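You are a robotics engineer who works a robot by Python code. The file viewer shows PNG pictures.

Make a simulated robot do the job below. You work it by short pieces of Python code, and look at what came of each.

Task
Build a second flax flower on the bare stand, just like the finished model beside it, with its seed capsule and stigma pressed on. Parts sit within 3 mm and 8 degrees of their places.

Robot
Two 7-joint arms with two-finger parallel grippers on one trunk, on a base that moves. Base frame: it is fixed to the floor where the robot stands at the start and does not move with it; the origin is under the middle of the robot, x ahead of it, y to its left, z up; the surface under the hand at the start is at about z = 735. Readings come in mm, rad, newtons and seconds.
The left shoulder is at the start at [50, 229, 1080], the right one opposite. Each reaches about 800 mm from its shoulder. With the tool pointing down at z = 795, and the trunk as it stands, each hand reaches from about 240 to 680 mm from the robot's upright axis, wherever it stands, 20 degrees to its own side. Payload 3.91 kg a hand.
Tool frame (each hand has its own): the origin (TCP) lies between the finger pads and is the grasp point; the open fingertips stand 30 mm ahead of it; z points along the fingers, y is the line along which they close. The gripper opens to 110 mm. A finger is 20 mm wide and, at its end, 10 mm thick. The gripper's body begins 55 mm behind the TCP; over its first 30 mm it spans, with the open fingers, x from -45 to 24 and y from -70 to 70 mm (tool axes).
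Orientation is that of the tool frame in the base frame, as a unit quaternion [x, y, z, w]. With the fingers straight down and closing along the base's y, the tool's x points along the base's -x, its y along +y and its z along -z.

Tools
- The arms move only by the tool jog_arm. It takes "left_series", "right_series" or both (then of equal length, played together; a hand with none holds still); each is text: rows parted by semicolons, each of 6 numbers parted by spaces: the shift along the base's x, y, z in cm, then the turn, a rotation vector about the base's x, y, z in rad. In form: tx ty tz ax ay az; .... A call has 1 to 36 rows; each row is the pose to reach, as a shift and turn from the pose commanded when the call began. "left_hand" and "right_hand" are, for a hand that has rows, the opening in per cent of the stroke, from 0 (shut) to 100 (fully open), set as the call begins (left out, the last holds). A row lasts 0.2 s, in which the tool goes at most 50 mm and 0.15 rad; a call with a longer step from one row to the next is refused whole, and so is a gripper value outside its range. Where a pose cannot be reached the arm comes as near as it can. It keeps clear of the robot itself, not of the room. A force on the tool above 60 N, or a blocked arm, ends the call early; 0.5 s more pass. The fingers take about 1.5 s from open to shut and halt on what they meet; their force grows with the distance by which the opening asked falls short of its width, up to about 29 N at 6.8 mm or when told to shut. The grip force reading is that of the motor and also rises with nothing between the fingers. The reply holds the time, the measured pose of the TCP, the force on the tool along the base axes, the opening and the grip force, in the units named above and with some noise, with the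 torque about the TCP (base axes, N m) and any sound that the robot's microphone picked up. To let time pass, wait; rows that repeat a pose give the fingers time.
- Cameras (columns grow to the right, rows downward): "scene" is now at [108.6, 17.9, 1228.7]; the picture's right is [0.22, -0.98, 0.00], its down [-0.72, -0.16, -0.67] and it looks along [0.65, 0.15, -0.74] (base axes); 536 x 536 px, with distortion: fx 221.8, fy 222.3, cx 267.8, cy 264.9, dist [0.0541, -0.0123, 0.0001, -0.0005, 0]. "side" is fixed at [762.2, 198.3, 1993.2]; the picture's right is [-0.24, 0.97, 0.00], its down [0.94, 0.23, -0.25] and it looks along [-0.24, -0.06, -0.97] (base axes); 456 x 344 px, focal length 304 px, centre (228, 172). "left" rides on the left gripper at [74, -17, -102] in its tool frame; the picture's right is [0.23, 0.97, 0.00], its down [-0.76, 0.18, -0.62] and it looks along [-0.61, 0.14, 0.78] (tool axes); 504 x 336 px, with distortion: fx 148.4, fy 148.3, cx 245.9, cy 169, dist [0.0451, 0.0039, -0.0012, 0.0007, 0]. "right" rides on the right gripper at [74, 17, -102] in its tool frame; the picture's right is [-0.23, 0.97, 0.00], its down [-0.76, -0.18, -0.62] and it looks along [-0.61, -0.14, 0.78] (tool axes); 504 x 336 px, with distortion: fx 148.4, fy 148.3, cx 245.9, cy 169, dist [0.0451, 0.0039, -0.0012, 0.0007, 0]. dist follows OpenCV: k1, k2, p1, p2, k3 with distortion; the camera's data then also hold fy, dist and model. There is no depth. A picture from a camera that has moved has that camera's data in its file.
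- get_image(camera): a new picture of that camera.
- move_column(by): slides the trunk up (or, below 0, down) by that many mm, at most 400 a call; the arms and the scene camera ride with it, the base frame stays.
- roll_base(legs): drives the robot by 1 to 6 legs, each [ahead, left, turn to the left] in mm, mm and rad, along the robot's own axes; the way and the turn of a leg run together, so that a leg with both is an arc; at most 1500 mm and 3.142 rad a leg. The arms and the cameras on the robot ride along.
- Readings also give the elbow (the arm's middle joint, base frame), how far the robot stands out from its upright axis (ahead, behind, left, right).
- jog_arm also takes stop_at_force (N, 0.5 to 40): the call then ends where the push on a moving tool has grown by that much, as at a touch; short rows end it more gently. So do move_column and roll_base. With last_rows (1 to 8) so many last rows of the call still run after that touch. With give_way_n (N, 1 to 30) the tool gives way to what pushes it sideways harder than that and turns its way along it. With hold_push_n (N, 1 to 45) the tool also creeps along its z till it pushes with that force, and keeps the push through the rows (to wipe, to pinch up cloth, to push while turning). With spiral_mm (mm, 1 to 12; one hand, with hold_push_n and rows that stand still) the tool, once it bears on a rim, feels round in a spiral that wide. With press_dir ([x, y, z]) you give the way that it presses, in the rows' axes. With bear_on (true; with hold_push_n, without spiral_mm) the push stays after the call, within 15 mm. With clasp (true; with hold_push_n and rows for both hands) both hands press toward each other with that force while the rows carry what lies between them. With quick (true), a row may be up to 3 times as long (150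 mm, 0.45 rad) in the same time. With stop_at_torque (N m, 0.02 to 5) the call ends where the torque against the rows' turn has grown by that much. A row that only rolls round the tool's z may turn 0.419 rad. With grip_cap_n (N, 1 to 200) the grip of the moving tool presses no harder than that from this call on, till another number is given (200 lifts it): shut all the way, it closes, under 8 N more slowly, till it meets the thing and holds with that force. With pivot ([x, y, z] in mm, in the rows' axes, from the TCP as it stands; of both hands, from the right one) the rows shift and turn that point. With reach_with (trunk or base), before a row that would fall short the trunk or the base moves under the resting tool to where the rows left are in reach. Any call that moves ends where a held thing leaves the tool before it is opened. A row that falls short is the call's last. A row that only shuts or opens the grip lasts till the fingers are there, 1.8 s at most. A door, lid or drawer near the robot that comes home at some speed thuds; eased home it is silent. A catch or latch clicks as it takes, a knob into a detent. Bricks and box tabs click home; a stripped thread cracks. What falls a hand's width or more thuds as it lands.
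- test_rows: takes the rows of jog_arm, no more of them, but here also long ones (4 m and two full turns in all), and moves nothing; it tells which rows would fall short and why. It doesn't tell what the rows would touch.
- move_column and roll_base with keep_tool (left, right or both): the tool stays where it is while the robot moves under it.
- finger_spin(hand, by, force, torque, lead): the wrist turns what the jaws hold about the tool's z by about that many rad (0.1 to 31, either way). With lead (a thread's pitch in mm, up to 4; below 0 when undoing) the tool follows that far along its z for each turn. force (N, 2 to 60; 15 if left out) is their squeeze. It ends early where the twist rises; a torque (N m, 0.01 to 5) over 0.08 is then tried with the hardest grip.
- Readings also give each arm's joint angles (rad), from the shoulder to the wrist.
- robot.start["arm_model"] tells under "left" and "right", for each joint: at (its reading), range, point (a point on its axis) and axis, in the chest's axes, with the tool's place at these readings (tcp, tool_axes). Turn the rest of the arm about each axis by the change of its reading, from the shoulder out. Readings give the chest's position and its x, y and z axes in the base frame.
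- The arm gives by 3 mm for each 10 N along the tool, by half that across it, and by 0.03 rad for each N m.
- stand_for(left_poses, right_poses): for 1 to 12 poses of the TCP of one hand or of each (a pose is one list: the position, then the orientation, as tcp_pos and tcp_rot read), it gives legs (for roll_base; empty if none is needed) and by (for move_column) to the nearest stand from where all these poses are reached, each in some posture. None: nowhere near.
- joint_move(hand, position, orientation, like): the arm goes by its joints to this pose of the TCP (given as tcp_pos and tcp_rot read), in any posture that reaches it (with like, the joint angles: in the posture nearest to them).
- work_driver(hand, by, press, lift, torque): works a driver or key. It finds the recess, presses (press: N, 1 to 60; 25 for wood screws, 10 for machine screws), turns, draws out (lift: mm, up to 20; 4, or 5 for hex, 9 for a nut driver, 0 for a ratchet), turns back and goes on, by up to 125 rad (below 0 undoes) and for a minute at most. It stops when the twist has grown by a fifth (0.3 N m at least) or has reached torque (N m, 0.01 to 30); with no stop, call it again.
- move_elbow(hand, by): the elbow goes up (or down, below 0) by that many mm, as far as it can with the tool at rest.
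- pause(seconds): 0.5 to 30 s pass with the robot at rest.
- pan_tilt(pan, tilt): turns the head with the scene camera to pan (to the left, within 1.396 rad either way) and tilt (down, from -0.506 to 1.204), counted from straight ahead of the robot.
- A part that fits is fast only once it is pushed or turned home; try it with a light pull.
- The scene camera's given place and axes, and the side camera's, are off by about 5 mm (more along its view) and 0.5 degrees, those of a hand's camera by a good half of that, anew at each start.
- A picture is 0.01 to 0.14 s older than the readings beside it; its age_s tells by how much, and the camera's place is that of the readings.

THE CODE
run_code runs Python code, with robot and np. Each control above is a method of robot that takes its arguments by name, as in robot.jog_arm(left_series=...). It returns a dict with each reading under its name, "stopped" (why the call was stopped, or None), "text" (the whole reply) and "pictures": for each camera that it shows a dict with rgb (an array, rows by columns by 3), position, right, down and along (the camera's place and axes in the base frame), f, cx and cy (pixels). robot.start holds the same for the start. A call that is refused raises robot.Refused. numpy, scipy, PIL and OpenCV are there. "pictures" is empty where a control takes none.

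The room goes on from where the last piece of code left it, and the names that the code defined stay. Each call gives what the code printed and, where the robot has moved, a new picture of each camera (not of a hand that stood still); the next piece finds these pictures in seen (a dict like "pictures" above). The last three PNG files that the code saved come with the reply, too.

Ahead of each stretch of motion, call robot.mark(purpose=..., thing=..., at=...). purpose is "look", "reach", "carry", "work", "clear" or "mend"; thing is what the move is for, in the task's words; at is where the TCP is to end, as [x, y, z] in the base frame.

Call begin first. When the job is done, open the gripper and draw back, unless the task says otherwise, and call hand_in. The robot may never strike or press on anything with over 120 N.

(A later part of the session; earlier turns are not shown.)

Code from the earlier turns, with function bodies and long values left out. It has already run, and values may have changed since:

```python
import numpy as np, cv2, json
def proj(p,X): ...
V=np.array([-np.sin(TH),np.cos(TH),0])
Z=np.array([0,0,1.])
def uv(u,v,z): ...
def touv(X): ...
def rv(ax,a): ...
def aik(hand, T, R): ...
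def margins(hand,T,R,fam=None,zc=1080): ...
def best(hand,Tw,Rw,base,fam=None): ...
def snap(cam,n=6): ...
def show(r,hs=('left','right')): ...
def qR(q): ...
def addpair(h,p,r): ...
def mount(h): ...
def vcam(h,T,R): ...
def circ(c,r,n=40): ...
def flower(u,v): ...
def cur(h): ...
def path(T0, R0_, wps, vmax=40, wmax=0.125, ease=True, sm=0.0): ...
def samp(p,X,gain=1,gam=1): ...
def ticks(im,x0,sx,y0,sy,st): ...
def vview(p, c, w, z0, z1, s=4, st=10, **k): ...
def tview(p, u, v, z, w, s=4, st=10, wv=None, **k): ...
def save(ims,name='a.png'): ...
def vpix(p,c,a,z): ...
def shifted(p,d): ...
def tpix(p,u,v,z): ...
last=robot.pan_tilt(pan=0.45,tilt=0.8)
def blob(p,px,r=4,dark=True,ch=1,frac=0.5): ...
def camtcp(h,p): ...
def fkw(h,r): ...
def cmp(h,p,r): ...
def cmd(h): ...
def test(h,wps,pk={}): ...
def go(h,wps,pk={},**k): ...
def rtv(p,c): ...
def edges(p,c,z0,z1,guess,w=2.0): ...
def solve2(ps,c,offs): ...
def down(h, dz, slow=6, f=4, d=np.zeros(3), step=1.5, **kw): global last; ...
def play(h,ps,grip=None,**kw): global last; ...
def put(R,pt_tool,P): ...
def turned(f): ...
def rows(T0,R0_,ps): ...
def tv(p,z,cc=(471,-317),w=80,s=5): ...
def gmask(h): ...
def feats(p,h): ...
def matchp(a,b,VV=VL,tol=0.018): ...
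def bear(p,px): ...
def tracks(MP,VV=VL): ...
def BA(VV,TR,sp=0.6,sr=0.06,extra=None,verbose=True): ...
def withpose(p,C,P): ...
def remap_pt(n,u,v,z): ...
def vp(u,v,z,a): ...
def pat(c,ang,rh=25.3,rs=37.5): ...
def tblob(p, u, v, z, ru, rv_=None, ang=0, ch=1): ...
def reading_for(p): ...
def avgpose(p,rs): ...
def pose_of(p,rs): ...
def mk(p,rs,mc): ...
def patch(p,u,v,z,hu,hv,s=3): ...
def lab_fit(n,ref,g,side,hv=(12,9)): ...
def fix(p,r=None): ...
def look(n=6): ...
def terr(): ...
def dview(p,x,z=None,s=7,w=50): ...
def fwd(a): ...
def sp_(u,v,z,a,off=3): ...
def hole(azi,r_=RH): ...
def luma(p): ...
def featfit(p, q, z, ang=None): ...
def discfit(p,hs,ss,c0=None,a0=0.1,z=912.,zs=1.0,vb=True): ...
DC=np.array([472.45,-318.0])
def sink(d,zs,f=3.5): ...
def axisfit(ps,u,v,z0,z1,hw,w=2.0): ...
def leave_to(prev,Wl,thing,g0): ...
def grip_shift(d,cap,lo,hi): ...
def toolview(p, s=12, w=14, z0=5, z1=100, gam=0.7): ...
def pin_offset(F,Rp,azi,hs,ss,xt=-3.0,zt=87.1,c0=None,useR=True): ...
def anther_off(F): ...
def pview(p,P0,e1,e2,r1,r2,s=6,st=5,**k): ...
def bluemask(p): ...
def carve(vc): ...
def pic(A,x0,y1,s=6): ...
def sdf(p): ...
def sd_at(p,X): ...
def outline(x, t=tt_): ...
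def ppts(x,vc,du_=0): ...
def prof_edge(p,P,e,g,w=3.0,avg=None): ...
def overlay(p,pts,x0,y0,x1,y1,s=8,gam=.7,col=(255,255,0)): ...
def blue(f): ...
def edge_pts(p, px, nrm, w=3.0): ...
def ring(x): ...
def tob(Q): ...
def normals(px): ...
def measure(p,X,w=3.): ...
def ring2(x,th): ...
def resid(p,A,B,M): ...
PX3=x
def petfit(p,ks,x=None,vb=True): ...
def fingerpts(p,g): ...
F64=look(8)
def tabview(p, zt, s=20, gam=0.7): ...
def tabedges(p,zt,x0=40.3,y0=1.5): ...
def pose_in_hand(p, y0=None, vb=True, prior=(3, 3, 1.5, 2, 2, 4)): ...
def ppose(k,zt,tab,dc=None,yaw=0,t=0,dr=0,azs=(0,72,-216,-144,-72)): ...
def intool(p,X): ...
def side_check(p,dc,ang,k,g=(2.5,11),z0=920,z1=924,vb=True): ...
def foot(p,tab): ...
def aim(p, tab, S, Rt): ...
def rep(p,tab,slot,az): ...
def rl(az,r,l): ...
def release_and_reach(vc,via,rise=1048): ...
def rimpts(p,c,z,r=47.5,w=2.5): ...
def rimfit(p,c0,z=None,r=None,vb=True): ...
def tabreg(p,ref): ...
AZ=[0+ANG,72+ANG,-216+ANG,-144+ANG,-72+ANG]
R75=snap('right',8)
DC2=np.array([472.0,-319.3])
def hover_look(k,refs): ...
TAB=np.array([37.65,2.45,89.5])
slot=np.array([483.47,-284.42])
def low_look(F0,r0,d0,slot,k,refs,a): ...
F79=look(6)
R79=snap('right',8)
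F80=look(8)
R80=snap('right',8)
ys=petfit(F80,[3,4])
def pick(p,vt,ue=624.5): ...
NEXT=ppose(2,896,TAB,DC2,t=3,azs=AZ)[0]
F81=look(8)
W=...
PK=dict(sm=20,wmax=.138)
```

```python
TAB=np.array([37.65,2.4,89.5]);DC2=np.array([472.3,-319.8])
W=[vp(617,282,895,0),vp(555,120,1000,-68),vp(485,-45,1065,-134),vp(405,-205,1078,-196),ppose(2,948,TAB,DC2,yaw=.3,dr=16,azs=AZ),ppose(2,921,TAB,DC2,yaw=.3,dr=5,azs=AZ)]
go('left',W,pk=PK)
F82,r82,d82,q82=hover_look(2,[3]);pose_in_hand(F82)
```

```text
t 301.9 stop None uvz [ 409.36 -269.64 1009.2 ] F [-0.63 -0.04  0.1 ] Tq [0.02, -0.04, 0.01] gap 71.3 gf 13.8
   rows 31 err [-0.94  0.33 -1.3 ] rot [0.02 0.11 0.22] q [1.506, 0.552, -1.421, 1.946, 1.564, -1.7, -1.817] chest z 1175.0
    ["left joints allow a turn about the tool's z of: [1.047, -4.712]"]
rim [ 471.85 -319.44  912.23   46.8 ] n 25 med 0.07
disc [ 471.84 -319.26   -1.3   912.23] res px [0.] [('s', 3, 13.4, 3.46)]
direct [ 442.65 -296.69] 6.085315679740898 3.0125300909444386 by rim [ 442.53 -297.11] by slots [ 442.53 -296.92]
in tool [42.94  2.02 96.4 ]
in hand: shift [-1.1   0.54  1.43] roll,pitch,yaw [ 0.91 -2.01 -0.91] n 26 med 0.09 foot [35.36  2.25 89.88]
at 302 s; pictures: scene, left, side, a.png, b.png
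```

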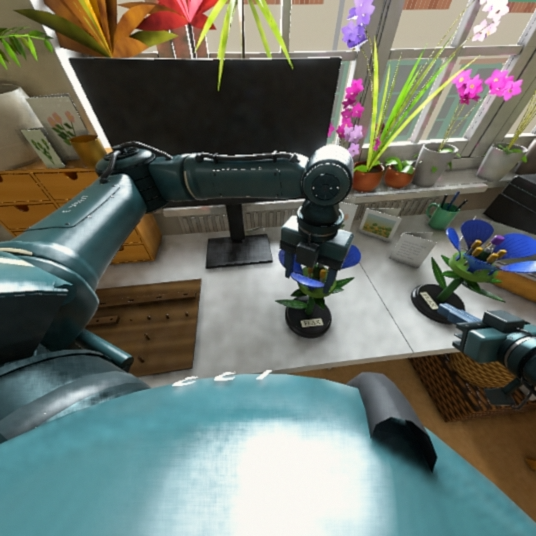

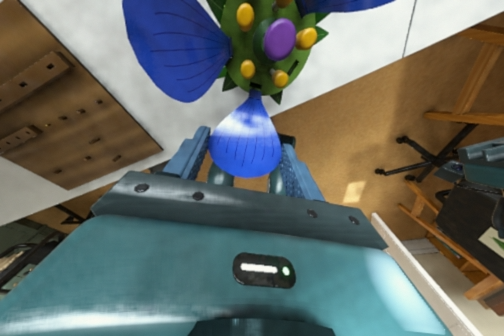

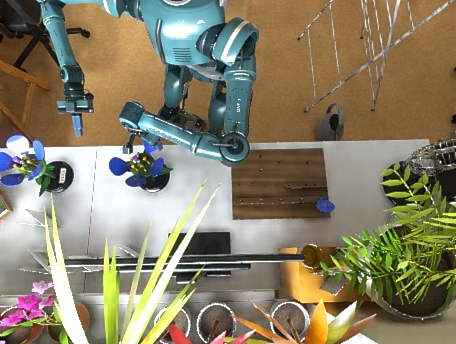

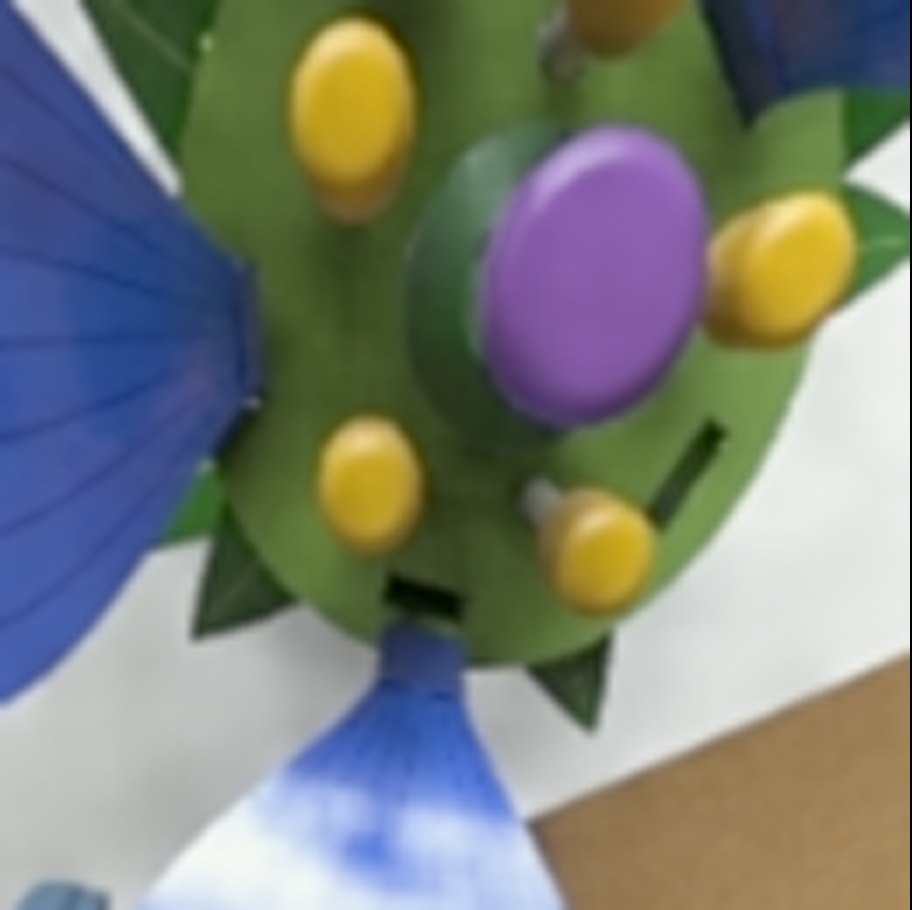

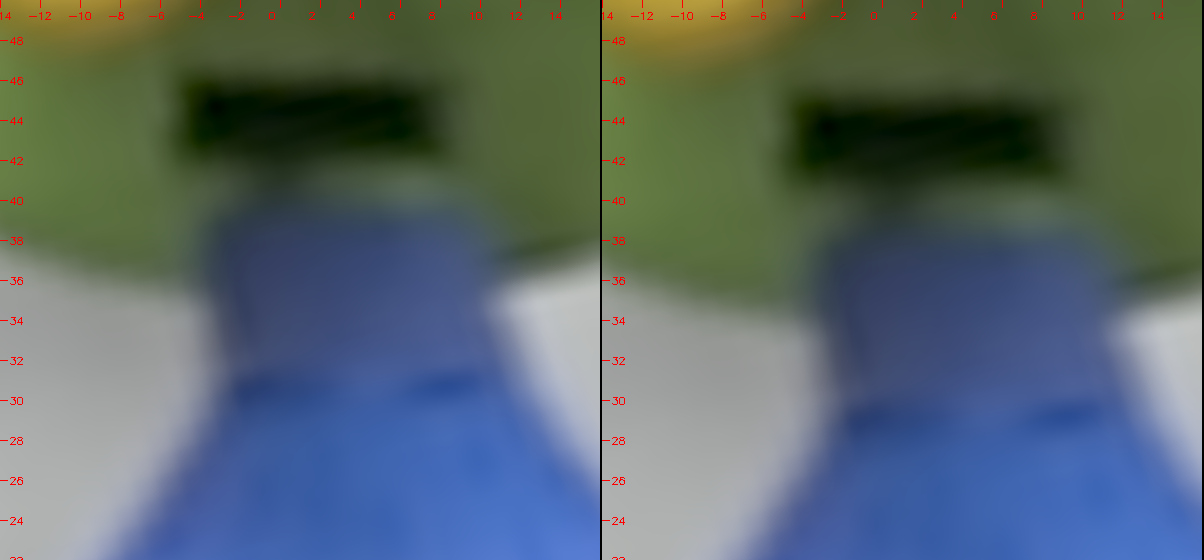

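```python
slot=np.array([442.62,-296.78]);rep(F82,TAB,slot,144)
F83,R83,o=low_look(F82,r82,d82,slot,2,[3],-217.3)
side_check(R83,r82[:2],-1.3,2,g=(0,5),z0=916,z1=922)
```

```text
foot-slot radial,lateral,z [5.32 0.22 6.04]
t 303.0 stop None uvz [ 417.13 -276.59 1007.4 ] F [ 0.1  -0.03 -0.1 ] Tq [-0.02, 0.01, -0.02] gap 71.3 gf 14.0
   rows 5 err [-1.54 -1.   -1.41] rot [ 0.23 -0.01  0.15] q [1.501, 0.529, -1.419, 1.866, 1.597, -1.719, -1.874] chest z 1174.7
    ["left joints allow a turn about the tool's z of: [1.047, -4.887]"]
rim [ 471.35 -319.7   912.23   46.8 ] n 24 med 0.06
rim [ 471.32 -319.69  912.15   46.8 ] n 24 med 0.07
foot-slot radial,lateral,z [-0.77 -0.42  2.26]
disc [ 471.2  -319.43   -1.3   912.23] res px [0.] [('s', 3, 5.1, 3.32)]
foot-slot radial,lateral,z [-0.93 -0.44  2.26]
foot-slot radial,lateral,z [-0.52  0.08  2.26]
capsule [-12.05  18.96] 3.4546721840962036 stigma [-6.82 11.58] 2.38183642629361 disc [-45.65  50.  ] 2.1711269620845357 tab [0.08 5.1 ] 2.590534819845123 scale 0.9821147449102311 rt [ 0.72 -0.69  0.  ]
at 303 s; pictures: scene, left, side, b.png, a.png
```

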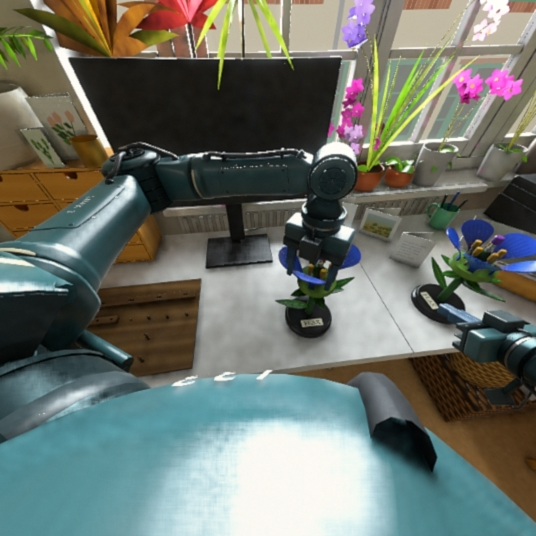

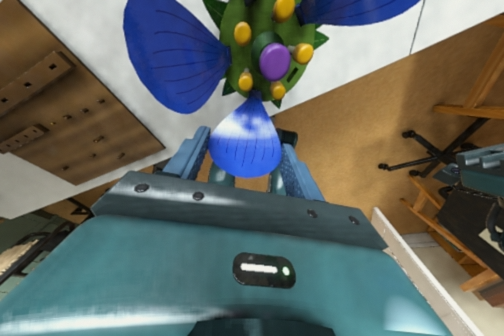

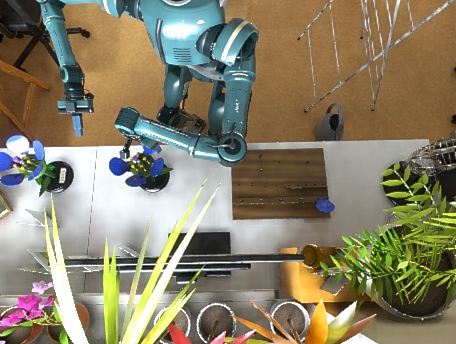

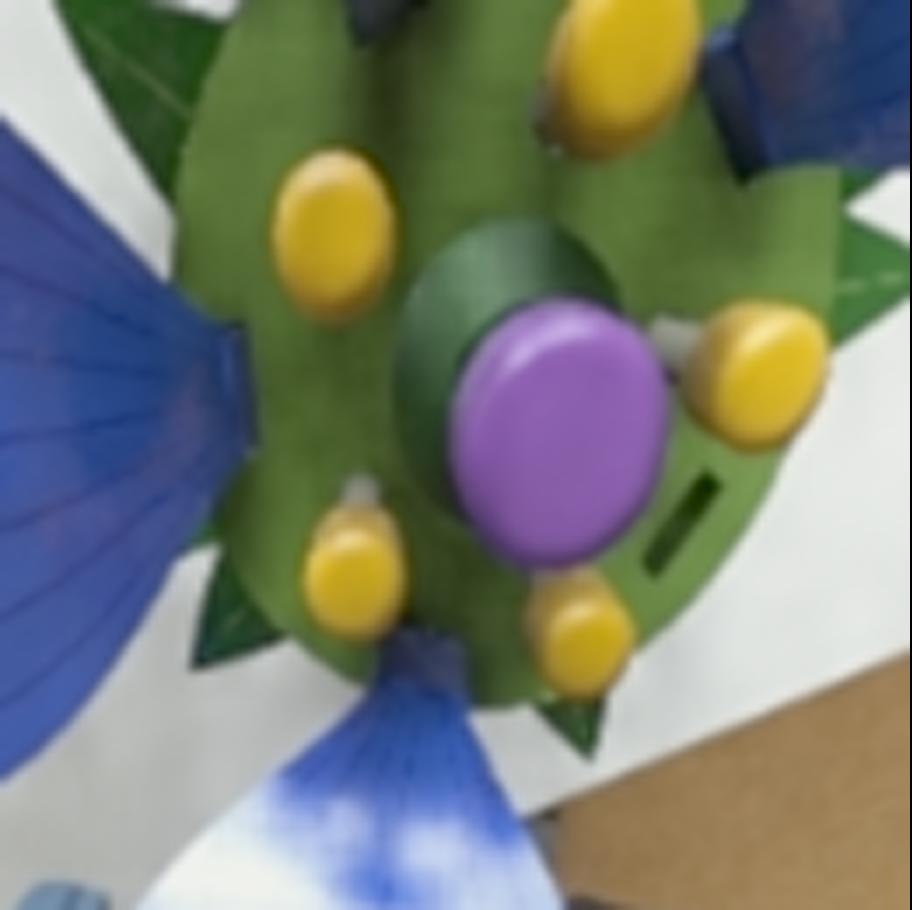

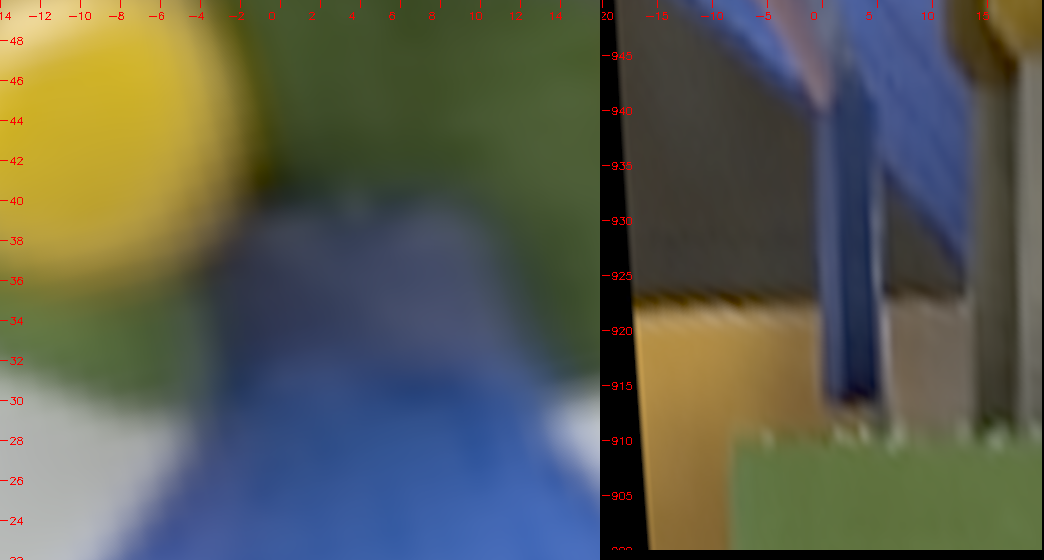

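```python
sink(rl(144,0.65,0.35),[0.4,1.5,2.7,3.9,5.2,7,10,14,17,18.5,19.7,20.9,22,23],f=3)
F84=look(6);R84=snap('right',8)
rep(F84,TAB,slot,144)
save([vview(R84,uv(*slot,0),20,900,950,s=11,st=5,gam=.6),vview(R84,uv(*DC,0),58,880,1010,s=5,st=10,gam=.6)],'a.png')
```

```text
t 306.4 stop stopped in row 14 (left hand): the force on the tool changed by as much as was asked; the commanded pose now lies on the row's line, as far along as the tool got uvz [ 417.44 -275.43  988.1 ] F [-0.33  0.3   0.8 ] Tq [0.01, -0.02, 0.0] gap 71.3 gf 14.2
   rows 14 err [-0.5   0.06  2.29] rot [ 0.21 -0.12  0.15] q [1.464, 0.532, -1.442, 1.874, 1.555, -1.689, -1.874]
    ["stopped in row 14 (left hand): the force on the tool changed by as much as was asked; the commanded pose now lies on the row's line, as far along as the tool got"]
foot-slot radial,lateral,z [  0.83   0.29 -17.73]
at 306 s; pictures: scene, left, side, a.png
```

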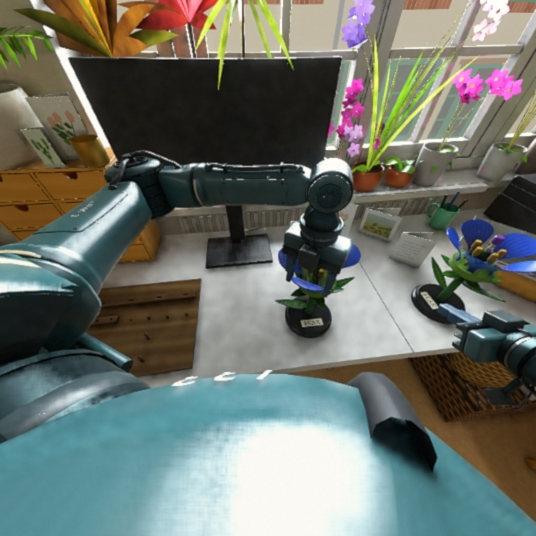

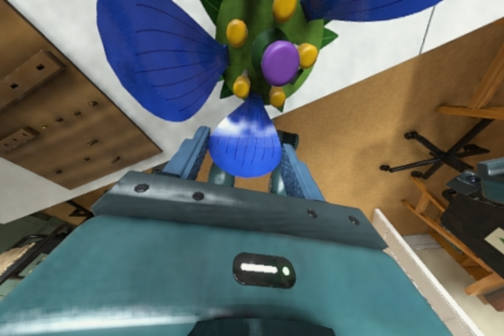

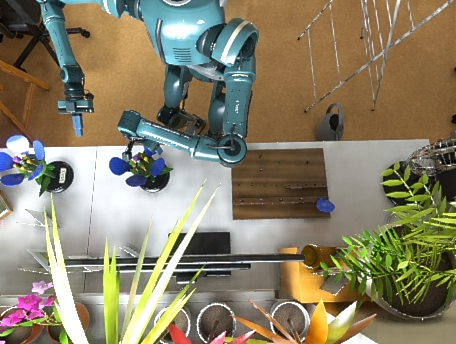

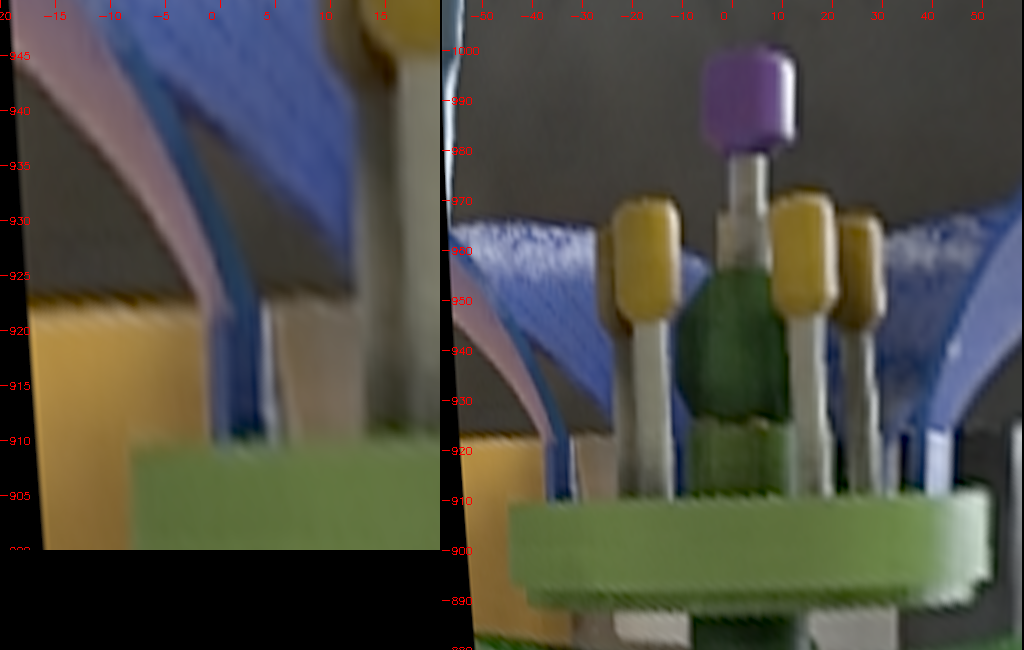

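```python
T,R=cmd('left');W1=[(T+(1045-T[2])*Z,R)]
W2=[vp(440,-130,1060,-170),vp(510,20,1040,-115),vp(585,230,975,-45),vp(620,373,895,0),vp(622.5,373,833.5,0)]
tt=test('left',W1+W2,PK);print(tt,len(path(*W1[0],W2,**PK)));assert 'every row' in tt
robot.mark(purpose="clear",thing="petal",at=list(W1[0][0]))
go('left',[],grip=78,hold=1,quiet=True)
go('left',W1,quiet=True)
robot.mark(purpose="reach",thing="petal",at=list(W2[-1][0]))
go('left',W2,grip=85,pk=PK)
F85=look(8);R85=snap('right',8);ys=petfit(F85,[4]);print(touv(F85['T']))
save(overlay(F85,proj(F85,np.vstack([tob(ring(PX3)+y) for y in ys]+[fingerpts(F85,last['left_finger_gap'])])),170,70,370,200,6),'a.png')
save([vview(p,uv(*DC,0),58,860,1010,s=5,st=10,gam=.6) for p in (R80,R85)],'b.png')
```

```text
every row is in reach 31
t 306.9 stop None uvz [ 417.44 -275.43  988.  ] F [-0.27 -0.24  0.2 ] Tq [0.02, 0.01, 0.02] gap 78.2 gf 0.1
    ["left joints allow a turn about the tool's z of: [1.047, -4.887]"]
t 307.9 stop None uvz [ 417.09 -275.95 1044.1 ] F [0.52 0.38 0.3 ] Tq [-0.01, 0.01, 0.02] gap 78.2 gf 0.1
    ["left joints allow a turn about the tool's z of: [1.047, -4.887]"]
t 314.6 stop None uvz [621.7  371.76 831.3 ] F [ 0.26 -0.17 -0.5 ] Tq [0.01, 0.02, 0.01] gap 85.3 gf 0.1
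   rows 31 err [-0.8  -1.24 -2.2 ] rot [ 0.01 -0.11  0.06] q [1.175, 1.627, -1.845, 0.962, 2.018, -1.051, -0.213] chest z 1171.0
    ["left joints allow a turn about the tool's z of: [2.793, -3.142]"]
petal 4 [ -2.04 374.06   0.16] n 69 med 0.15689099700035625
[622.47 372.45 832.72]
at 315 s; pictures: scene, left, side, a.png, b.png
```

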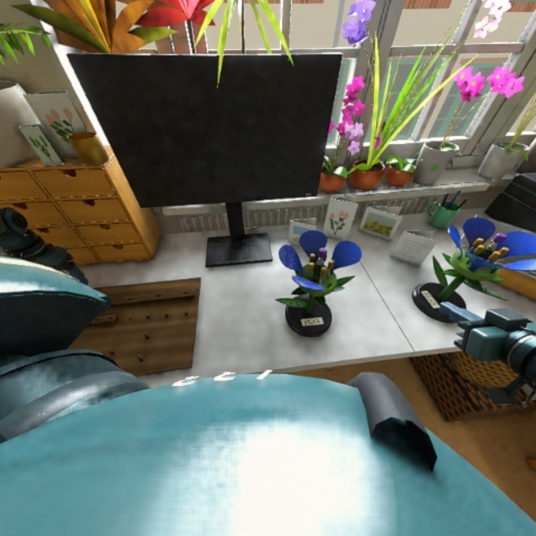

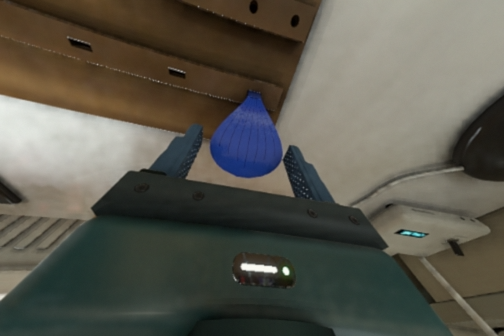

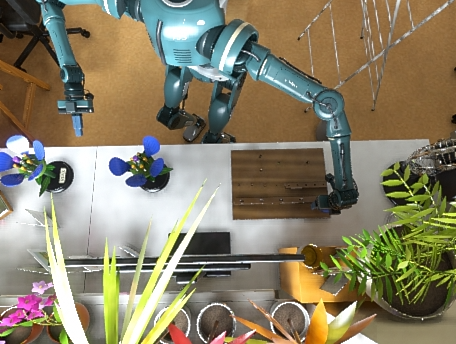

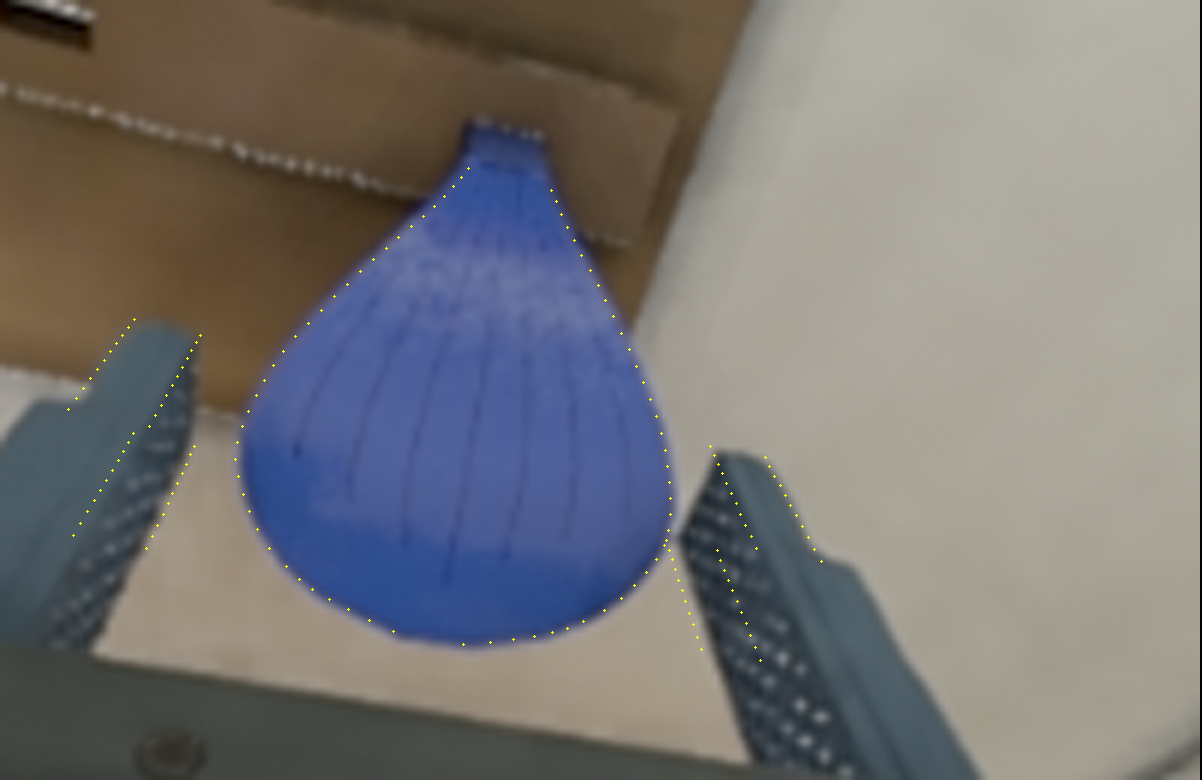

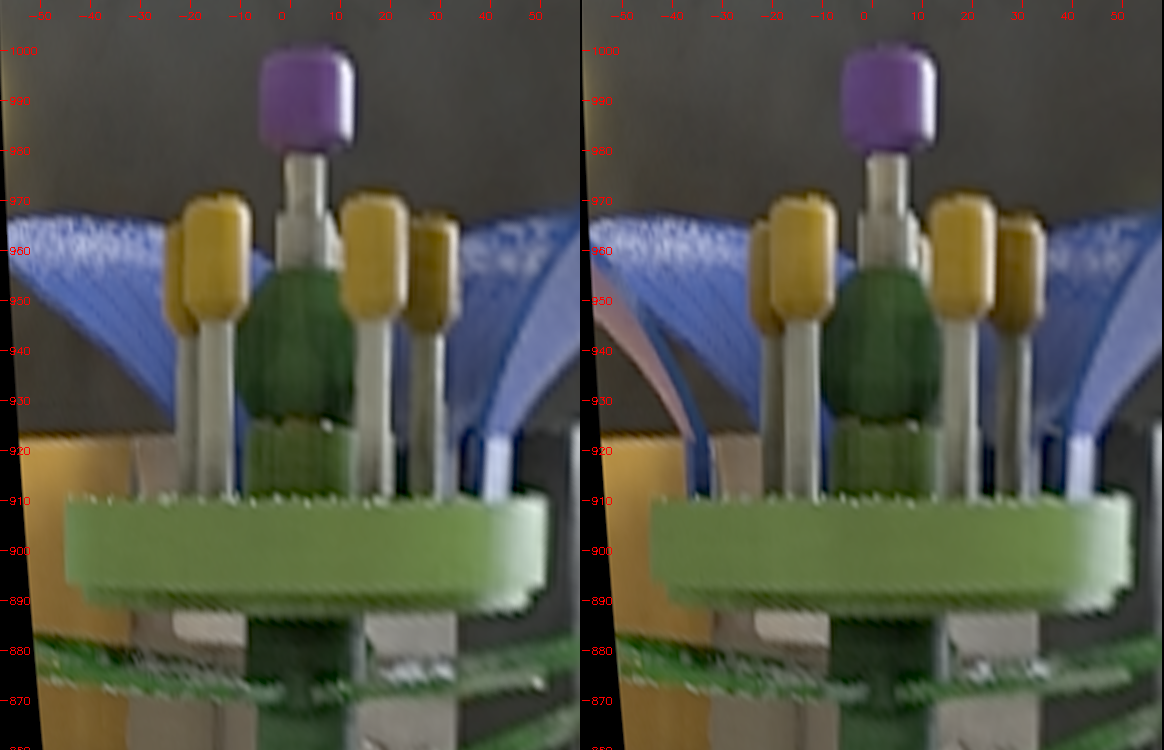

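```python
NEXT=ppose(3,896,TAB,DC2,t=3,azs=AZ)[0]
grip_shift(0*V,15,69,73)
robot.mark(purpose="carry",thing="petal",at=list(NEXT))
T,R=cmd('left')
play('left',[(T+z*Z,R) for z in (4,9,14,19,24)],stop_at_force=9)
F86=look(8);y,ft=pose_in_hand(F86);print(tabreg(F86,F64))
save([tabview(F64,90.3),tabview(F86,90.3)],'a.png')
W=[vp(617,364,895,0),vp(565,170,1010,-45),vp(485,-45,1085,-90),vp(408,-230,1108,-128),vp(394,-350,1100,-143),ppose(3,955,TAB,DC2,yaw=.3,dr=15,azs=AZ),ppose(3,921,TAB,DC2,yaw=.3,dr=5,azs=AZ)]
print([touv(w[0]) for w in W],len(path(*cmd('left'),W,**PK)));print(test('left',W+[ppose(3,896,TAB,DC2,yaw=1,t=3,azs=AZ)],PK));print('right cam',touv(R85['position']))
```

```text
t 315.5 stop None uvz [621.73 371.86 831.5 ] F [0.81 0.3  0.4 ] Tq [0.01, 0.0, 0.01] gap 71.8 gf 12.9
    ["left joints allow a turn about the tool's z of: [2.793, -3.142]"]
t 317.0 stop None uvz [621.06 372.45 855.9 ] F [ 0.16 -0.56 -0.9 ] Tq [0.02, -0.03, 0.01] gap 71.4 gf 14.5
   rows 5 err [-1.44 -0.55 -1.6 ] rot [ 0.01 -0.11  0.06] q [1.201, 1.676, -1.772, 1.009, 1.934, -1.119, -0.178]
in hand: shift [-0.81  0.58  0.8 ] roll,pitch,yaw [-2.6   0.03 -2.25] n 59 med 0.08 foot [37.74 -1.12 89.1 ]
foot edge x, ledge x, sides, centre
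 [[38.68 30.23 -4.11 11.83  3.86]
 [39.86 30.93 -6.15 10.58  2.21]]
[ 1.18  0.7  -2.04 -1.26 -1.65]
[array([617., 364., 895.]), array([ 565.,  170., 1010.]), array([ 485.,  -45., 1085.]), array([ 408., -230., 1108.]), array([ 394., -350., 1100.]), array([ 397.54, -369.08, 1044.5 ]), array([ 405.75, -363.37, 1010.5 ])] 25
every row is in reach
right cam [ 205.06 -542.97  912.3 ]
at 317 s; pictures: scene, left, side, a.png
```

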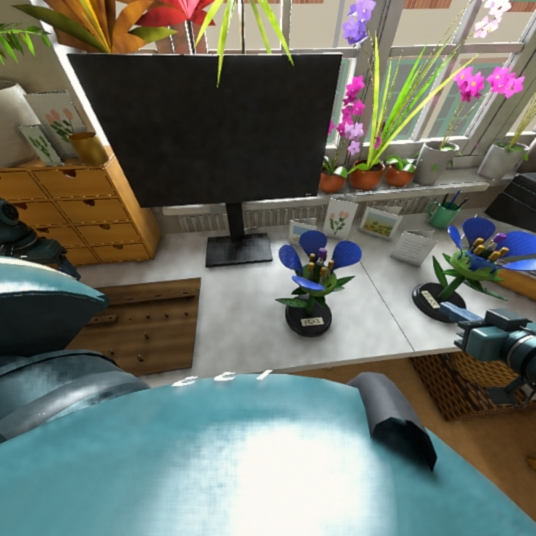

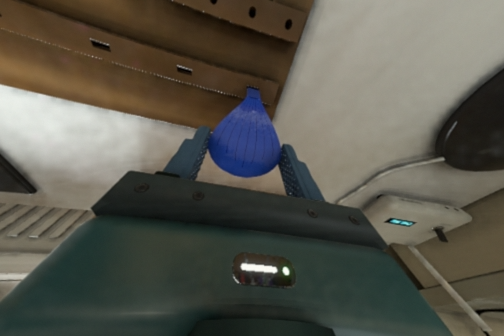

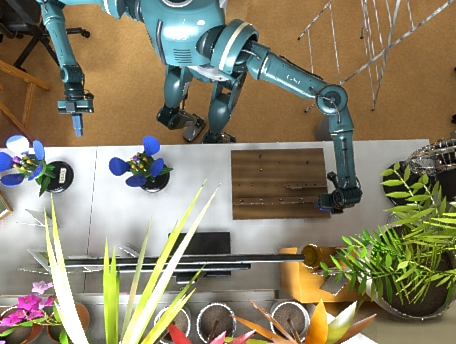

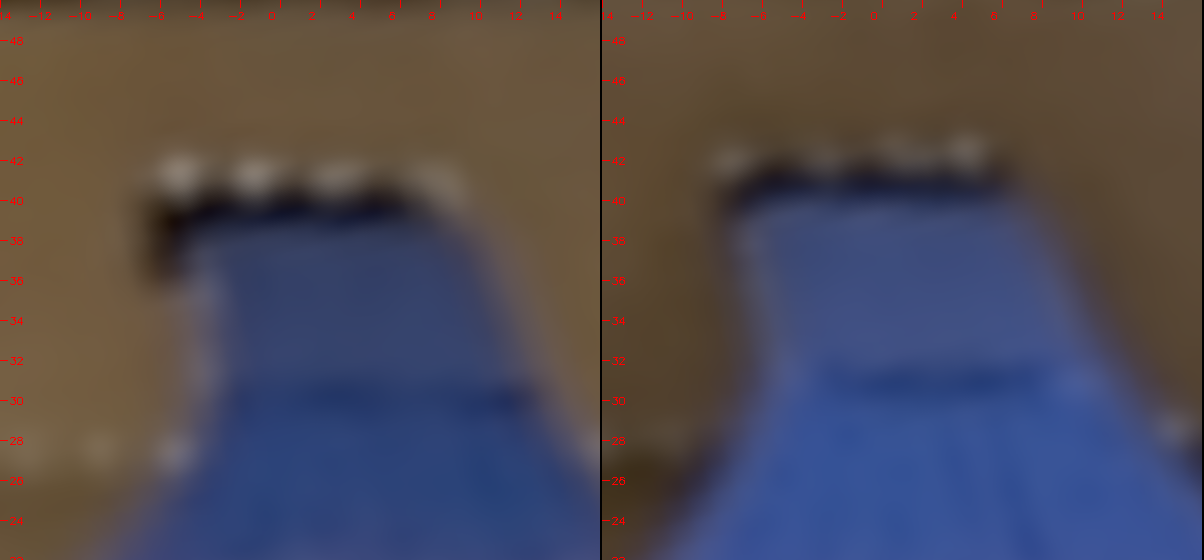

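```python
TAB=np.array([37.9,-0.5,89.3])
W=[vp(617,364,895,0),vp(565,170,1010,-45),vp(485,-45,1085,-90),vp(408,-230,1108,-128),vp(394,-350,1100,-143),ppose(3,955,TAB,DC2,yaw=1,dr=15,azs=AZ),ppose(3,921,TAB,DC2,yaw=1,dr=5,azs=AZ)]
go('left',W,pk=PK)
F87,r87,d87,q87=hover_look(3,[]);pose_in_hand(F87);R87=snap('right',10)
save([vview(R87,uv(*q87,0),30,895,965,s=12,st=5,gam=.6)],'c.png')
```

```text
t 322.5 stop None uvz [ 408.54 -366.22 1009.1 ] F [-0.82  0.01  0.  ] Tq [0.0, 0.0, 0.0] gap 71.4 gf 14.4
   rows 25 err [ 1.05  0.04 -1.2 ] rot [-0.1   0.21  0.13] q [1.614, 0.262, -1.529, 1.578, 1.614, -1.621, -0.62] chest z 1168.8
    ["left joints allow a turn about the tool's z of: [2.269, -3.665]"]
rim [ 472.66 -318.92  913.     46.8 ] n 17 med 0.12
direct [ 442.78 -339.52] 9.44877778339617 2.6422009188394777 by rim [ 442.37 -339.9 ] by slots None
in tool [43.27 -1.38 96.04]
in hand: shift [-0.92  0.61  1.67] roll,pitch,yaw [-3.74 -0.29 -2.56] n 34 med 0.08 foot [37.54 -2.31 88.37]
at 322 s; pictures: scene, left, side, a.png, b.png, c.png
```

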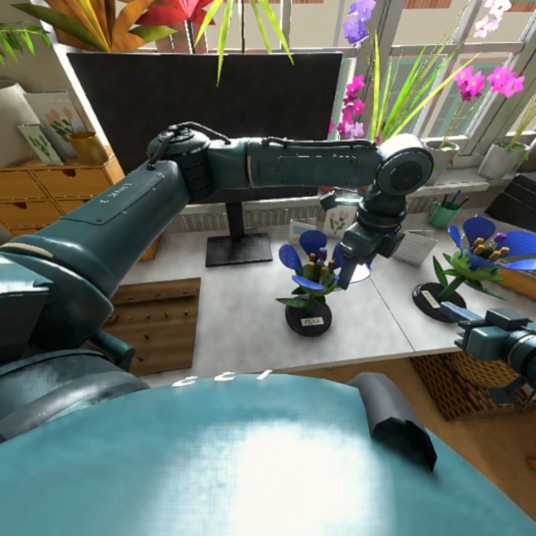

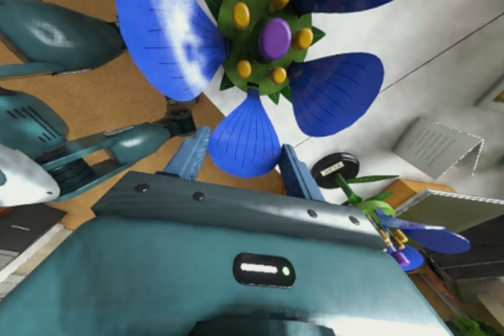

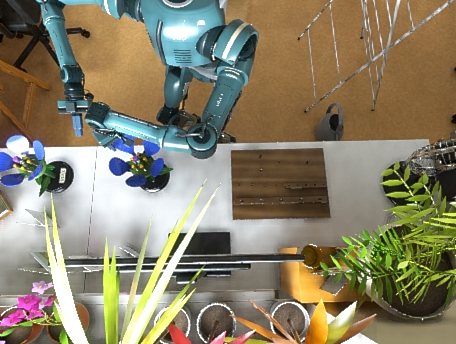

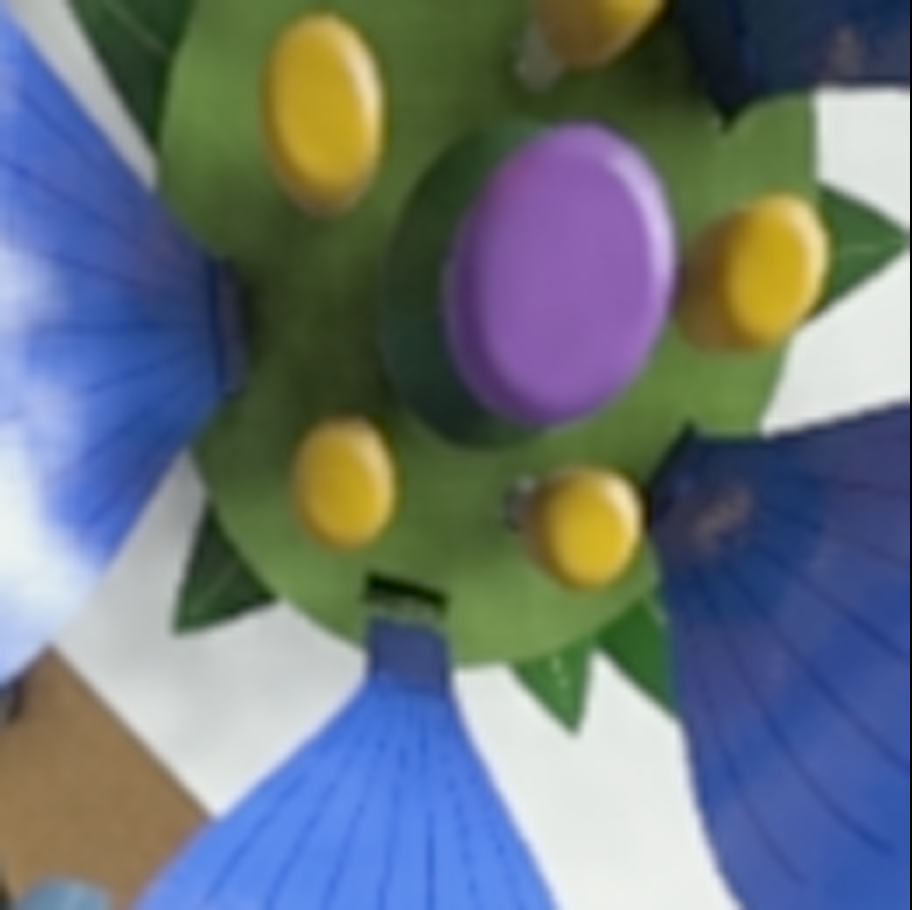

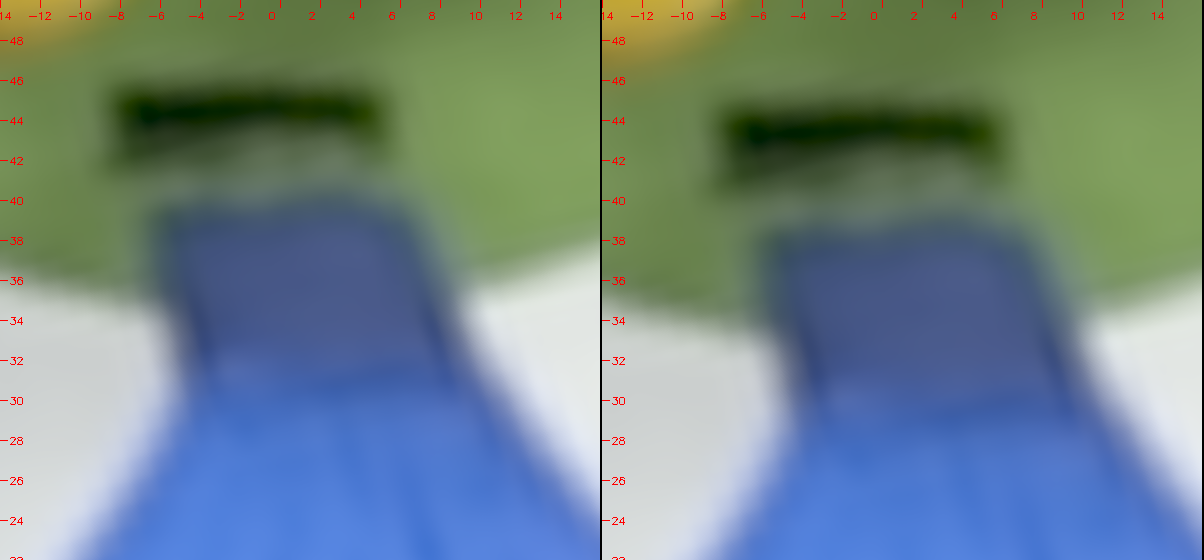

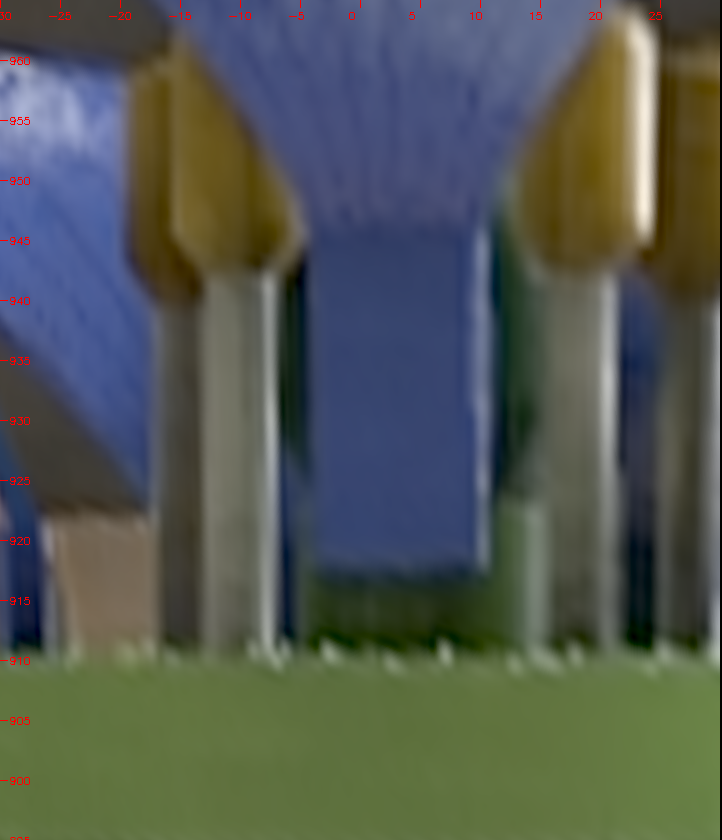

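```python
TAB=np.array([37.95,0.25,89.3]);slot=touv(F87['T']+F87['R']@np.array([42.7,-1.15,96.04]))[:2];print(slot);rep(F87,TAB,slot,216)
side_check(R87,r87[:2],-1.3,3,g=(-4,11),z0=920,z1=928)
F88,R88,o=low_look(F87,r87,None,slot,3,[],-144.6)
side_check(R88,r87[:2],-1.3,3,g=(-4.5,9.5),z0=915,z1=922);side_check(R88,r87[:2],-1.3,3,g=(-4.5,9.5),z0=932,z1=938)
```

```text
[ 442.45 -340.04]
foot-slot radial,lateral,z [4.72 1.39 6.67]
capsule [-11.69  18.57] 3.441155195343203 stigma [-4.51 11.44] 3.467491522079268 disc [-45.41  50.21] 2.3975855721786097 tab [-3.87 10.51] 3.3180960178381063 scale 0.8948844751080991 rt [ 0.65 -0.76  0.  ]
t 323.8 stop None uvz [ 415.36 -360.07 1007.2 ] F [ 0.03  0.1  -0.7 ] Tq [0.0, 0.02, -0.01] gap 71.4 gf 14.3
   rows 5 err [ 1.17 -0.67 -0.8 ] rot [ 0.16  0.24 -0.1 ] q [1.592, 0.311, -1.51, 1.597, 1.628, -1.597, -0.656] chest z 1168.8
    ["left joints allow a turn about the tool's z of: [2.269, -3.665]"]
rim [ 473.38 -319.46  913.     46.8 ] n 15 med 0.08
rim [ 473.33 -319.58  912.59   46.8 ] n 15 med 0.06
foot-slot radial,lateral,z [ 0.35 -1.8   2.88]
foot-slot radial,lateral,z [ 0.09 -0.94  2.88]
capsule [-11.79  18.67] 3.440371366320944 stigma [-5.   13.41] 4.208373331475362 disc [-45.31  50.29] 2.4881571400616522 tab [-6.43  8.34] 0.9528559612494605 scale 0.89486970151379 rt [ 0.65 -0.76  0.  ]
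capsule [-11.79  18.67] 3.440371366320944 stigma [-5.   13.41] 4.208373331475362 disc [-45.31  50.29] 2.4881571400616522 tab [-6.18  8.26] 1.040915900616215 scale 0.89486970151379 rt [ 0.65 -0.76  0.  ]
at 324 s; pictures: scene, left, side, b.png, a.png
```

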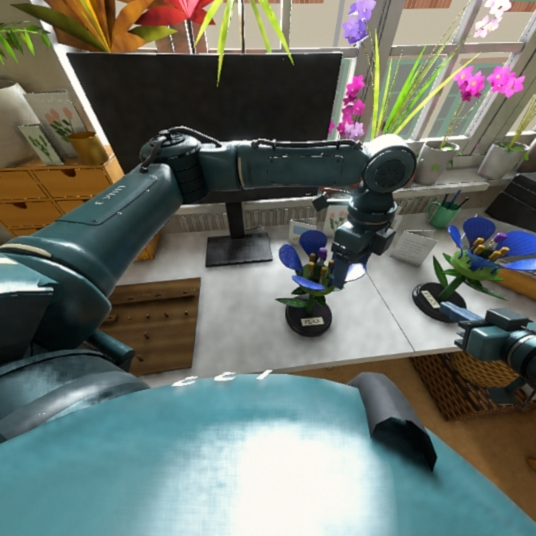

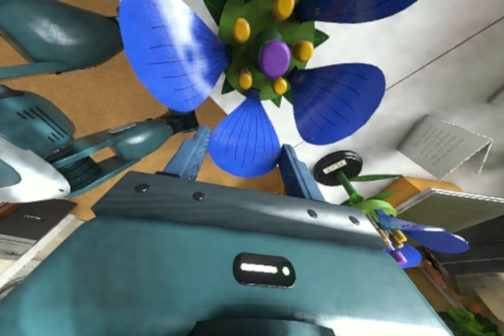

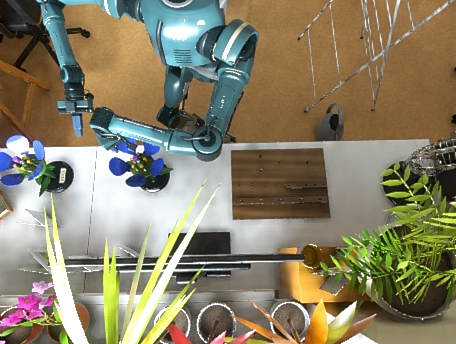

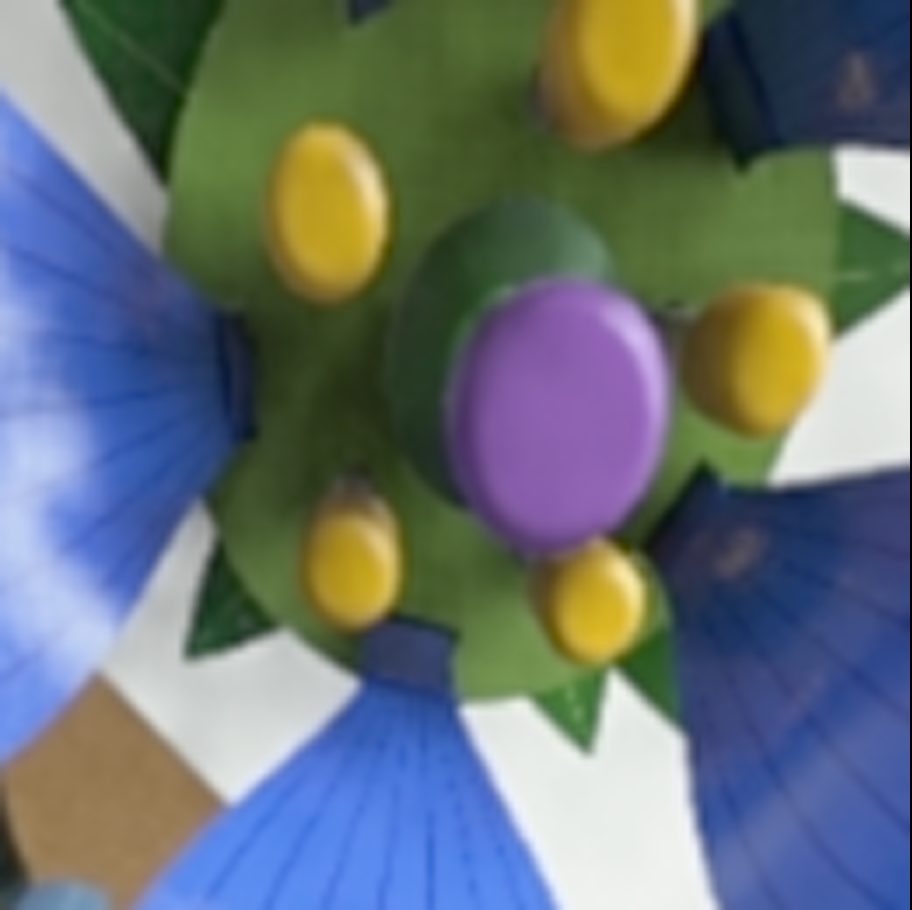

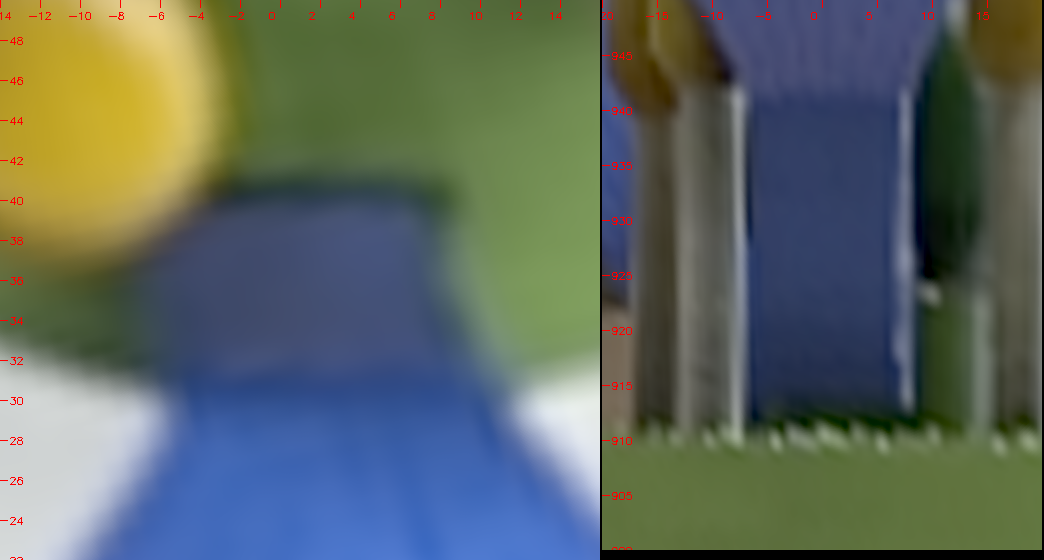

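```python
sink(rl(216,-0.4,1.4),[0.2,1.1,2.2,3.4,4.6,6.5,10,14,17,18.5,19.7,20.9,22,23],f=3)
F89=look(6);R89=snap('right',8)
rep(F89,TAB,slot,216)
save([vview(R89,uv(*slot,0),20,900,950,s=11,st=5,gam=.6),vview(R89,uv(*DC,0),58,880,1010,s=5,st=10,gam=.6)],'a.png')
```

```text
t 327.3 stop stopped in row 14 (left hand): the force on the tool changed by as much as was asked; the commanded pose now lies on the row's line, as far along as the tool got uvz [ 414.23 -360.81  986.4 ] F [ 0.33 -0.3   1.1 ] Tq [-0.05, 0.0, 0.01] gap 71.4 gf 13.8
   rows 14 err [-1.11 -0.5   1.4 ] rot [ 0.05  0.19 -0.09] q [1.557, 0.307, -1.527, 1.595, 1.593, -1.569, -0.66]
    ["stopped in row 14 (left hand): the force on the tool changed by as much as was asked; the commanded pose now lies on the row's line, as far along as the tool got"]
foot-slot radial,lateral,z [  1.48   0.28 -17.05]
at 327 s; pictures: scene, left, side, a.png
```

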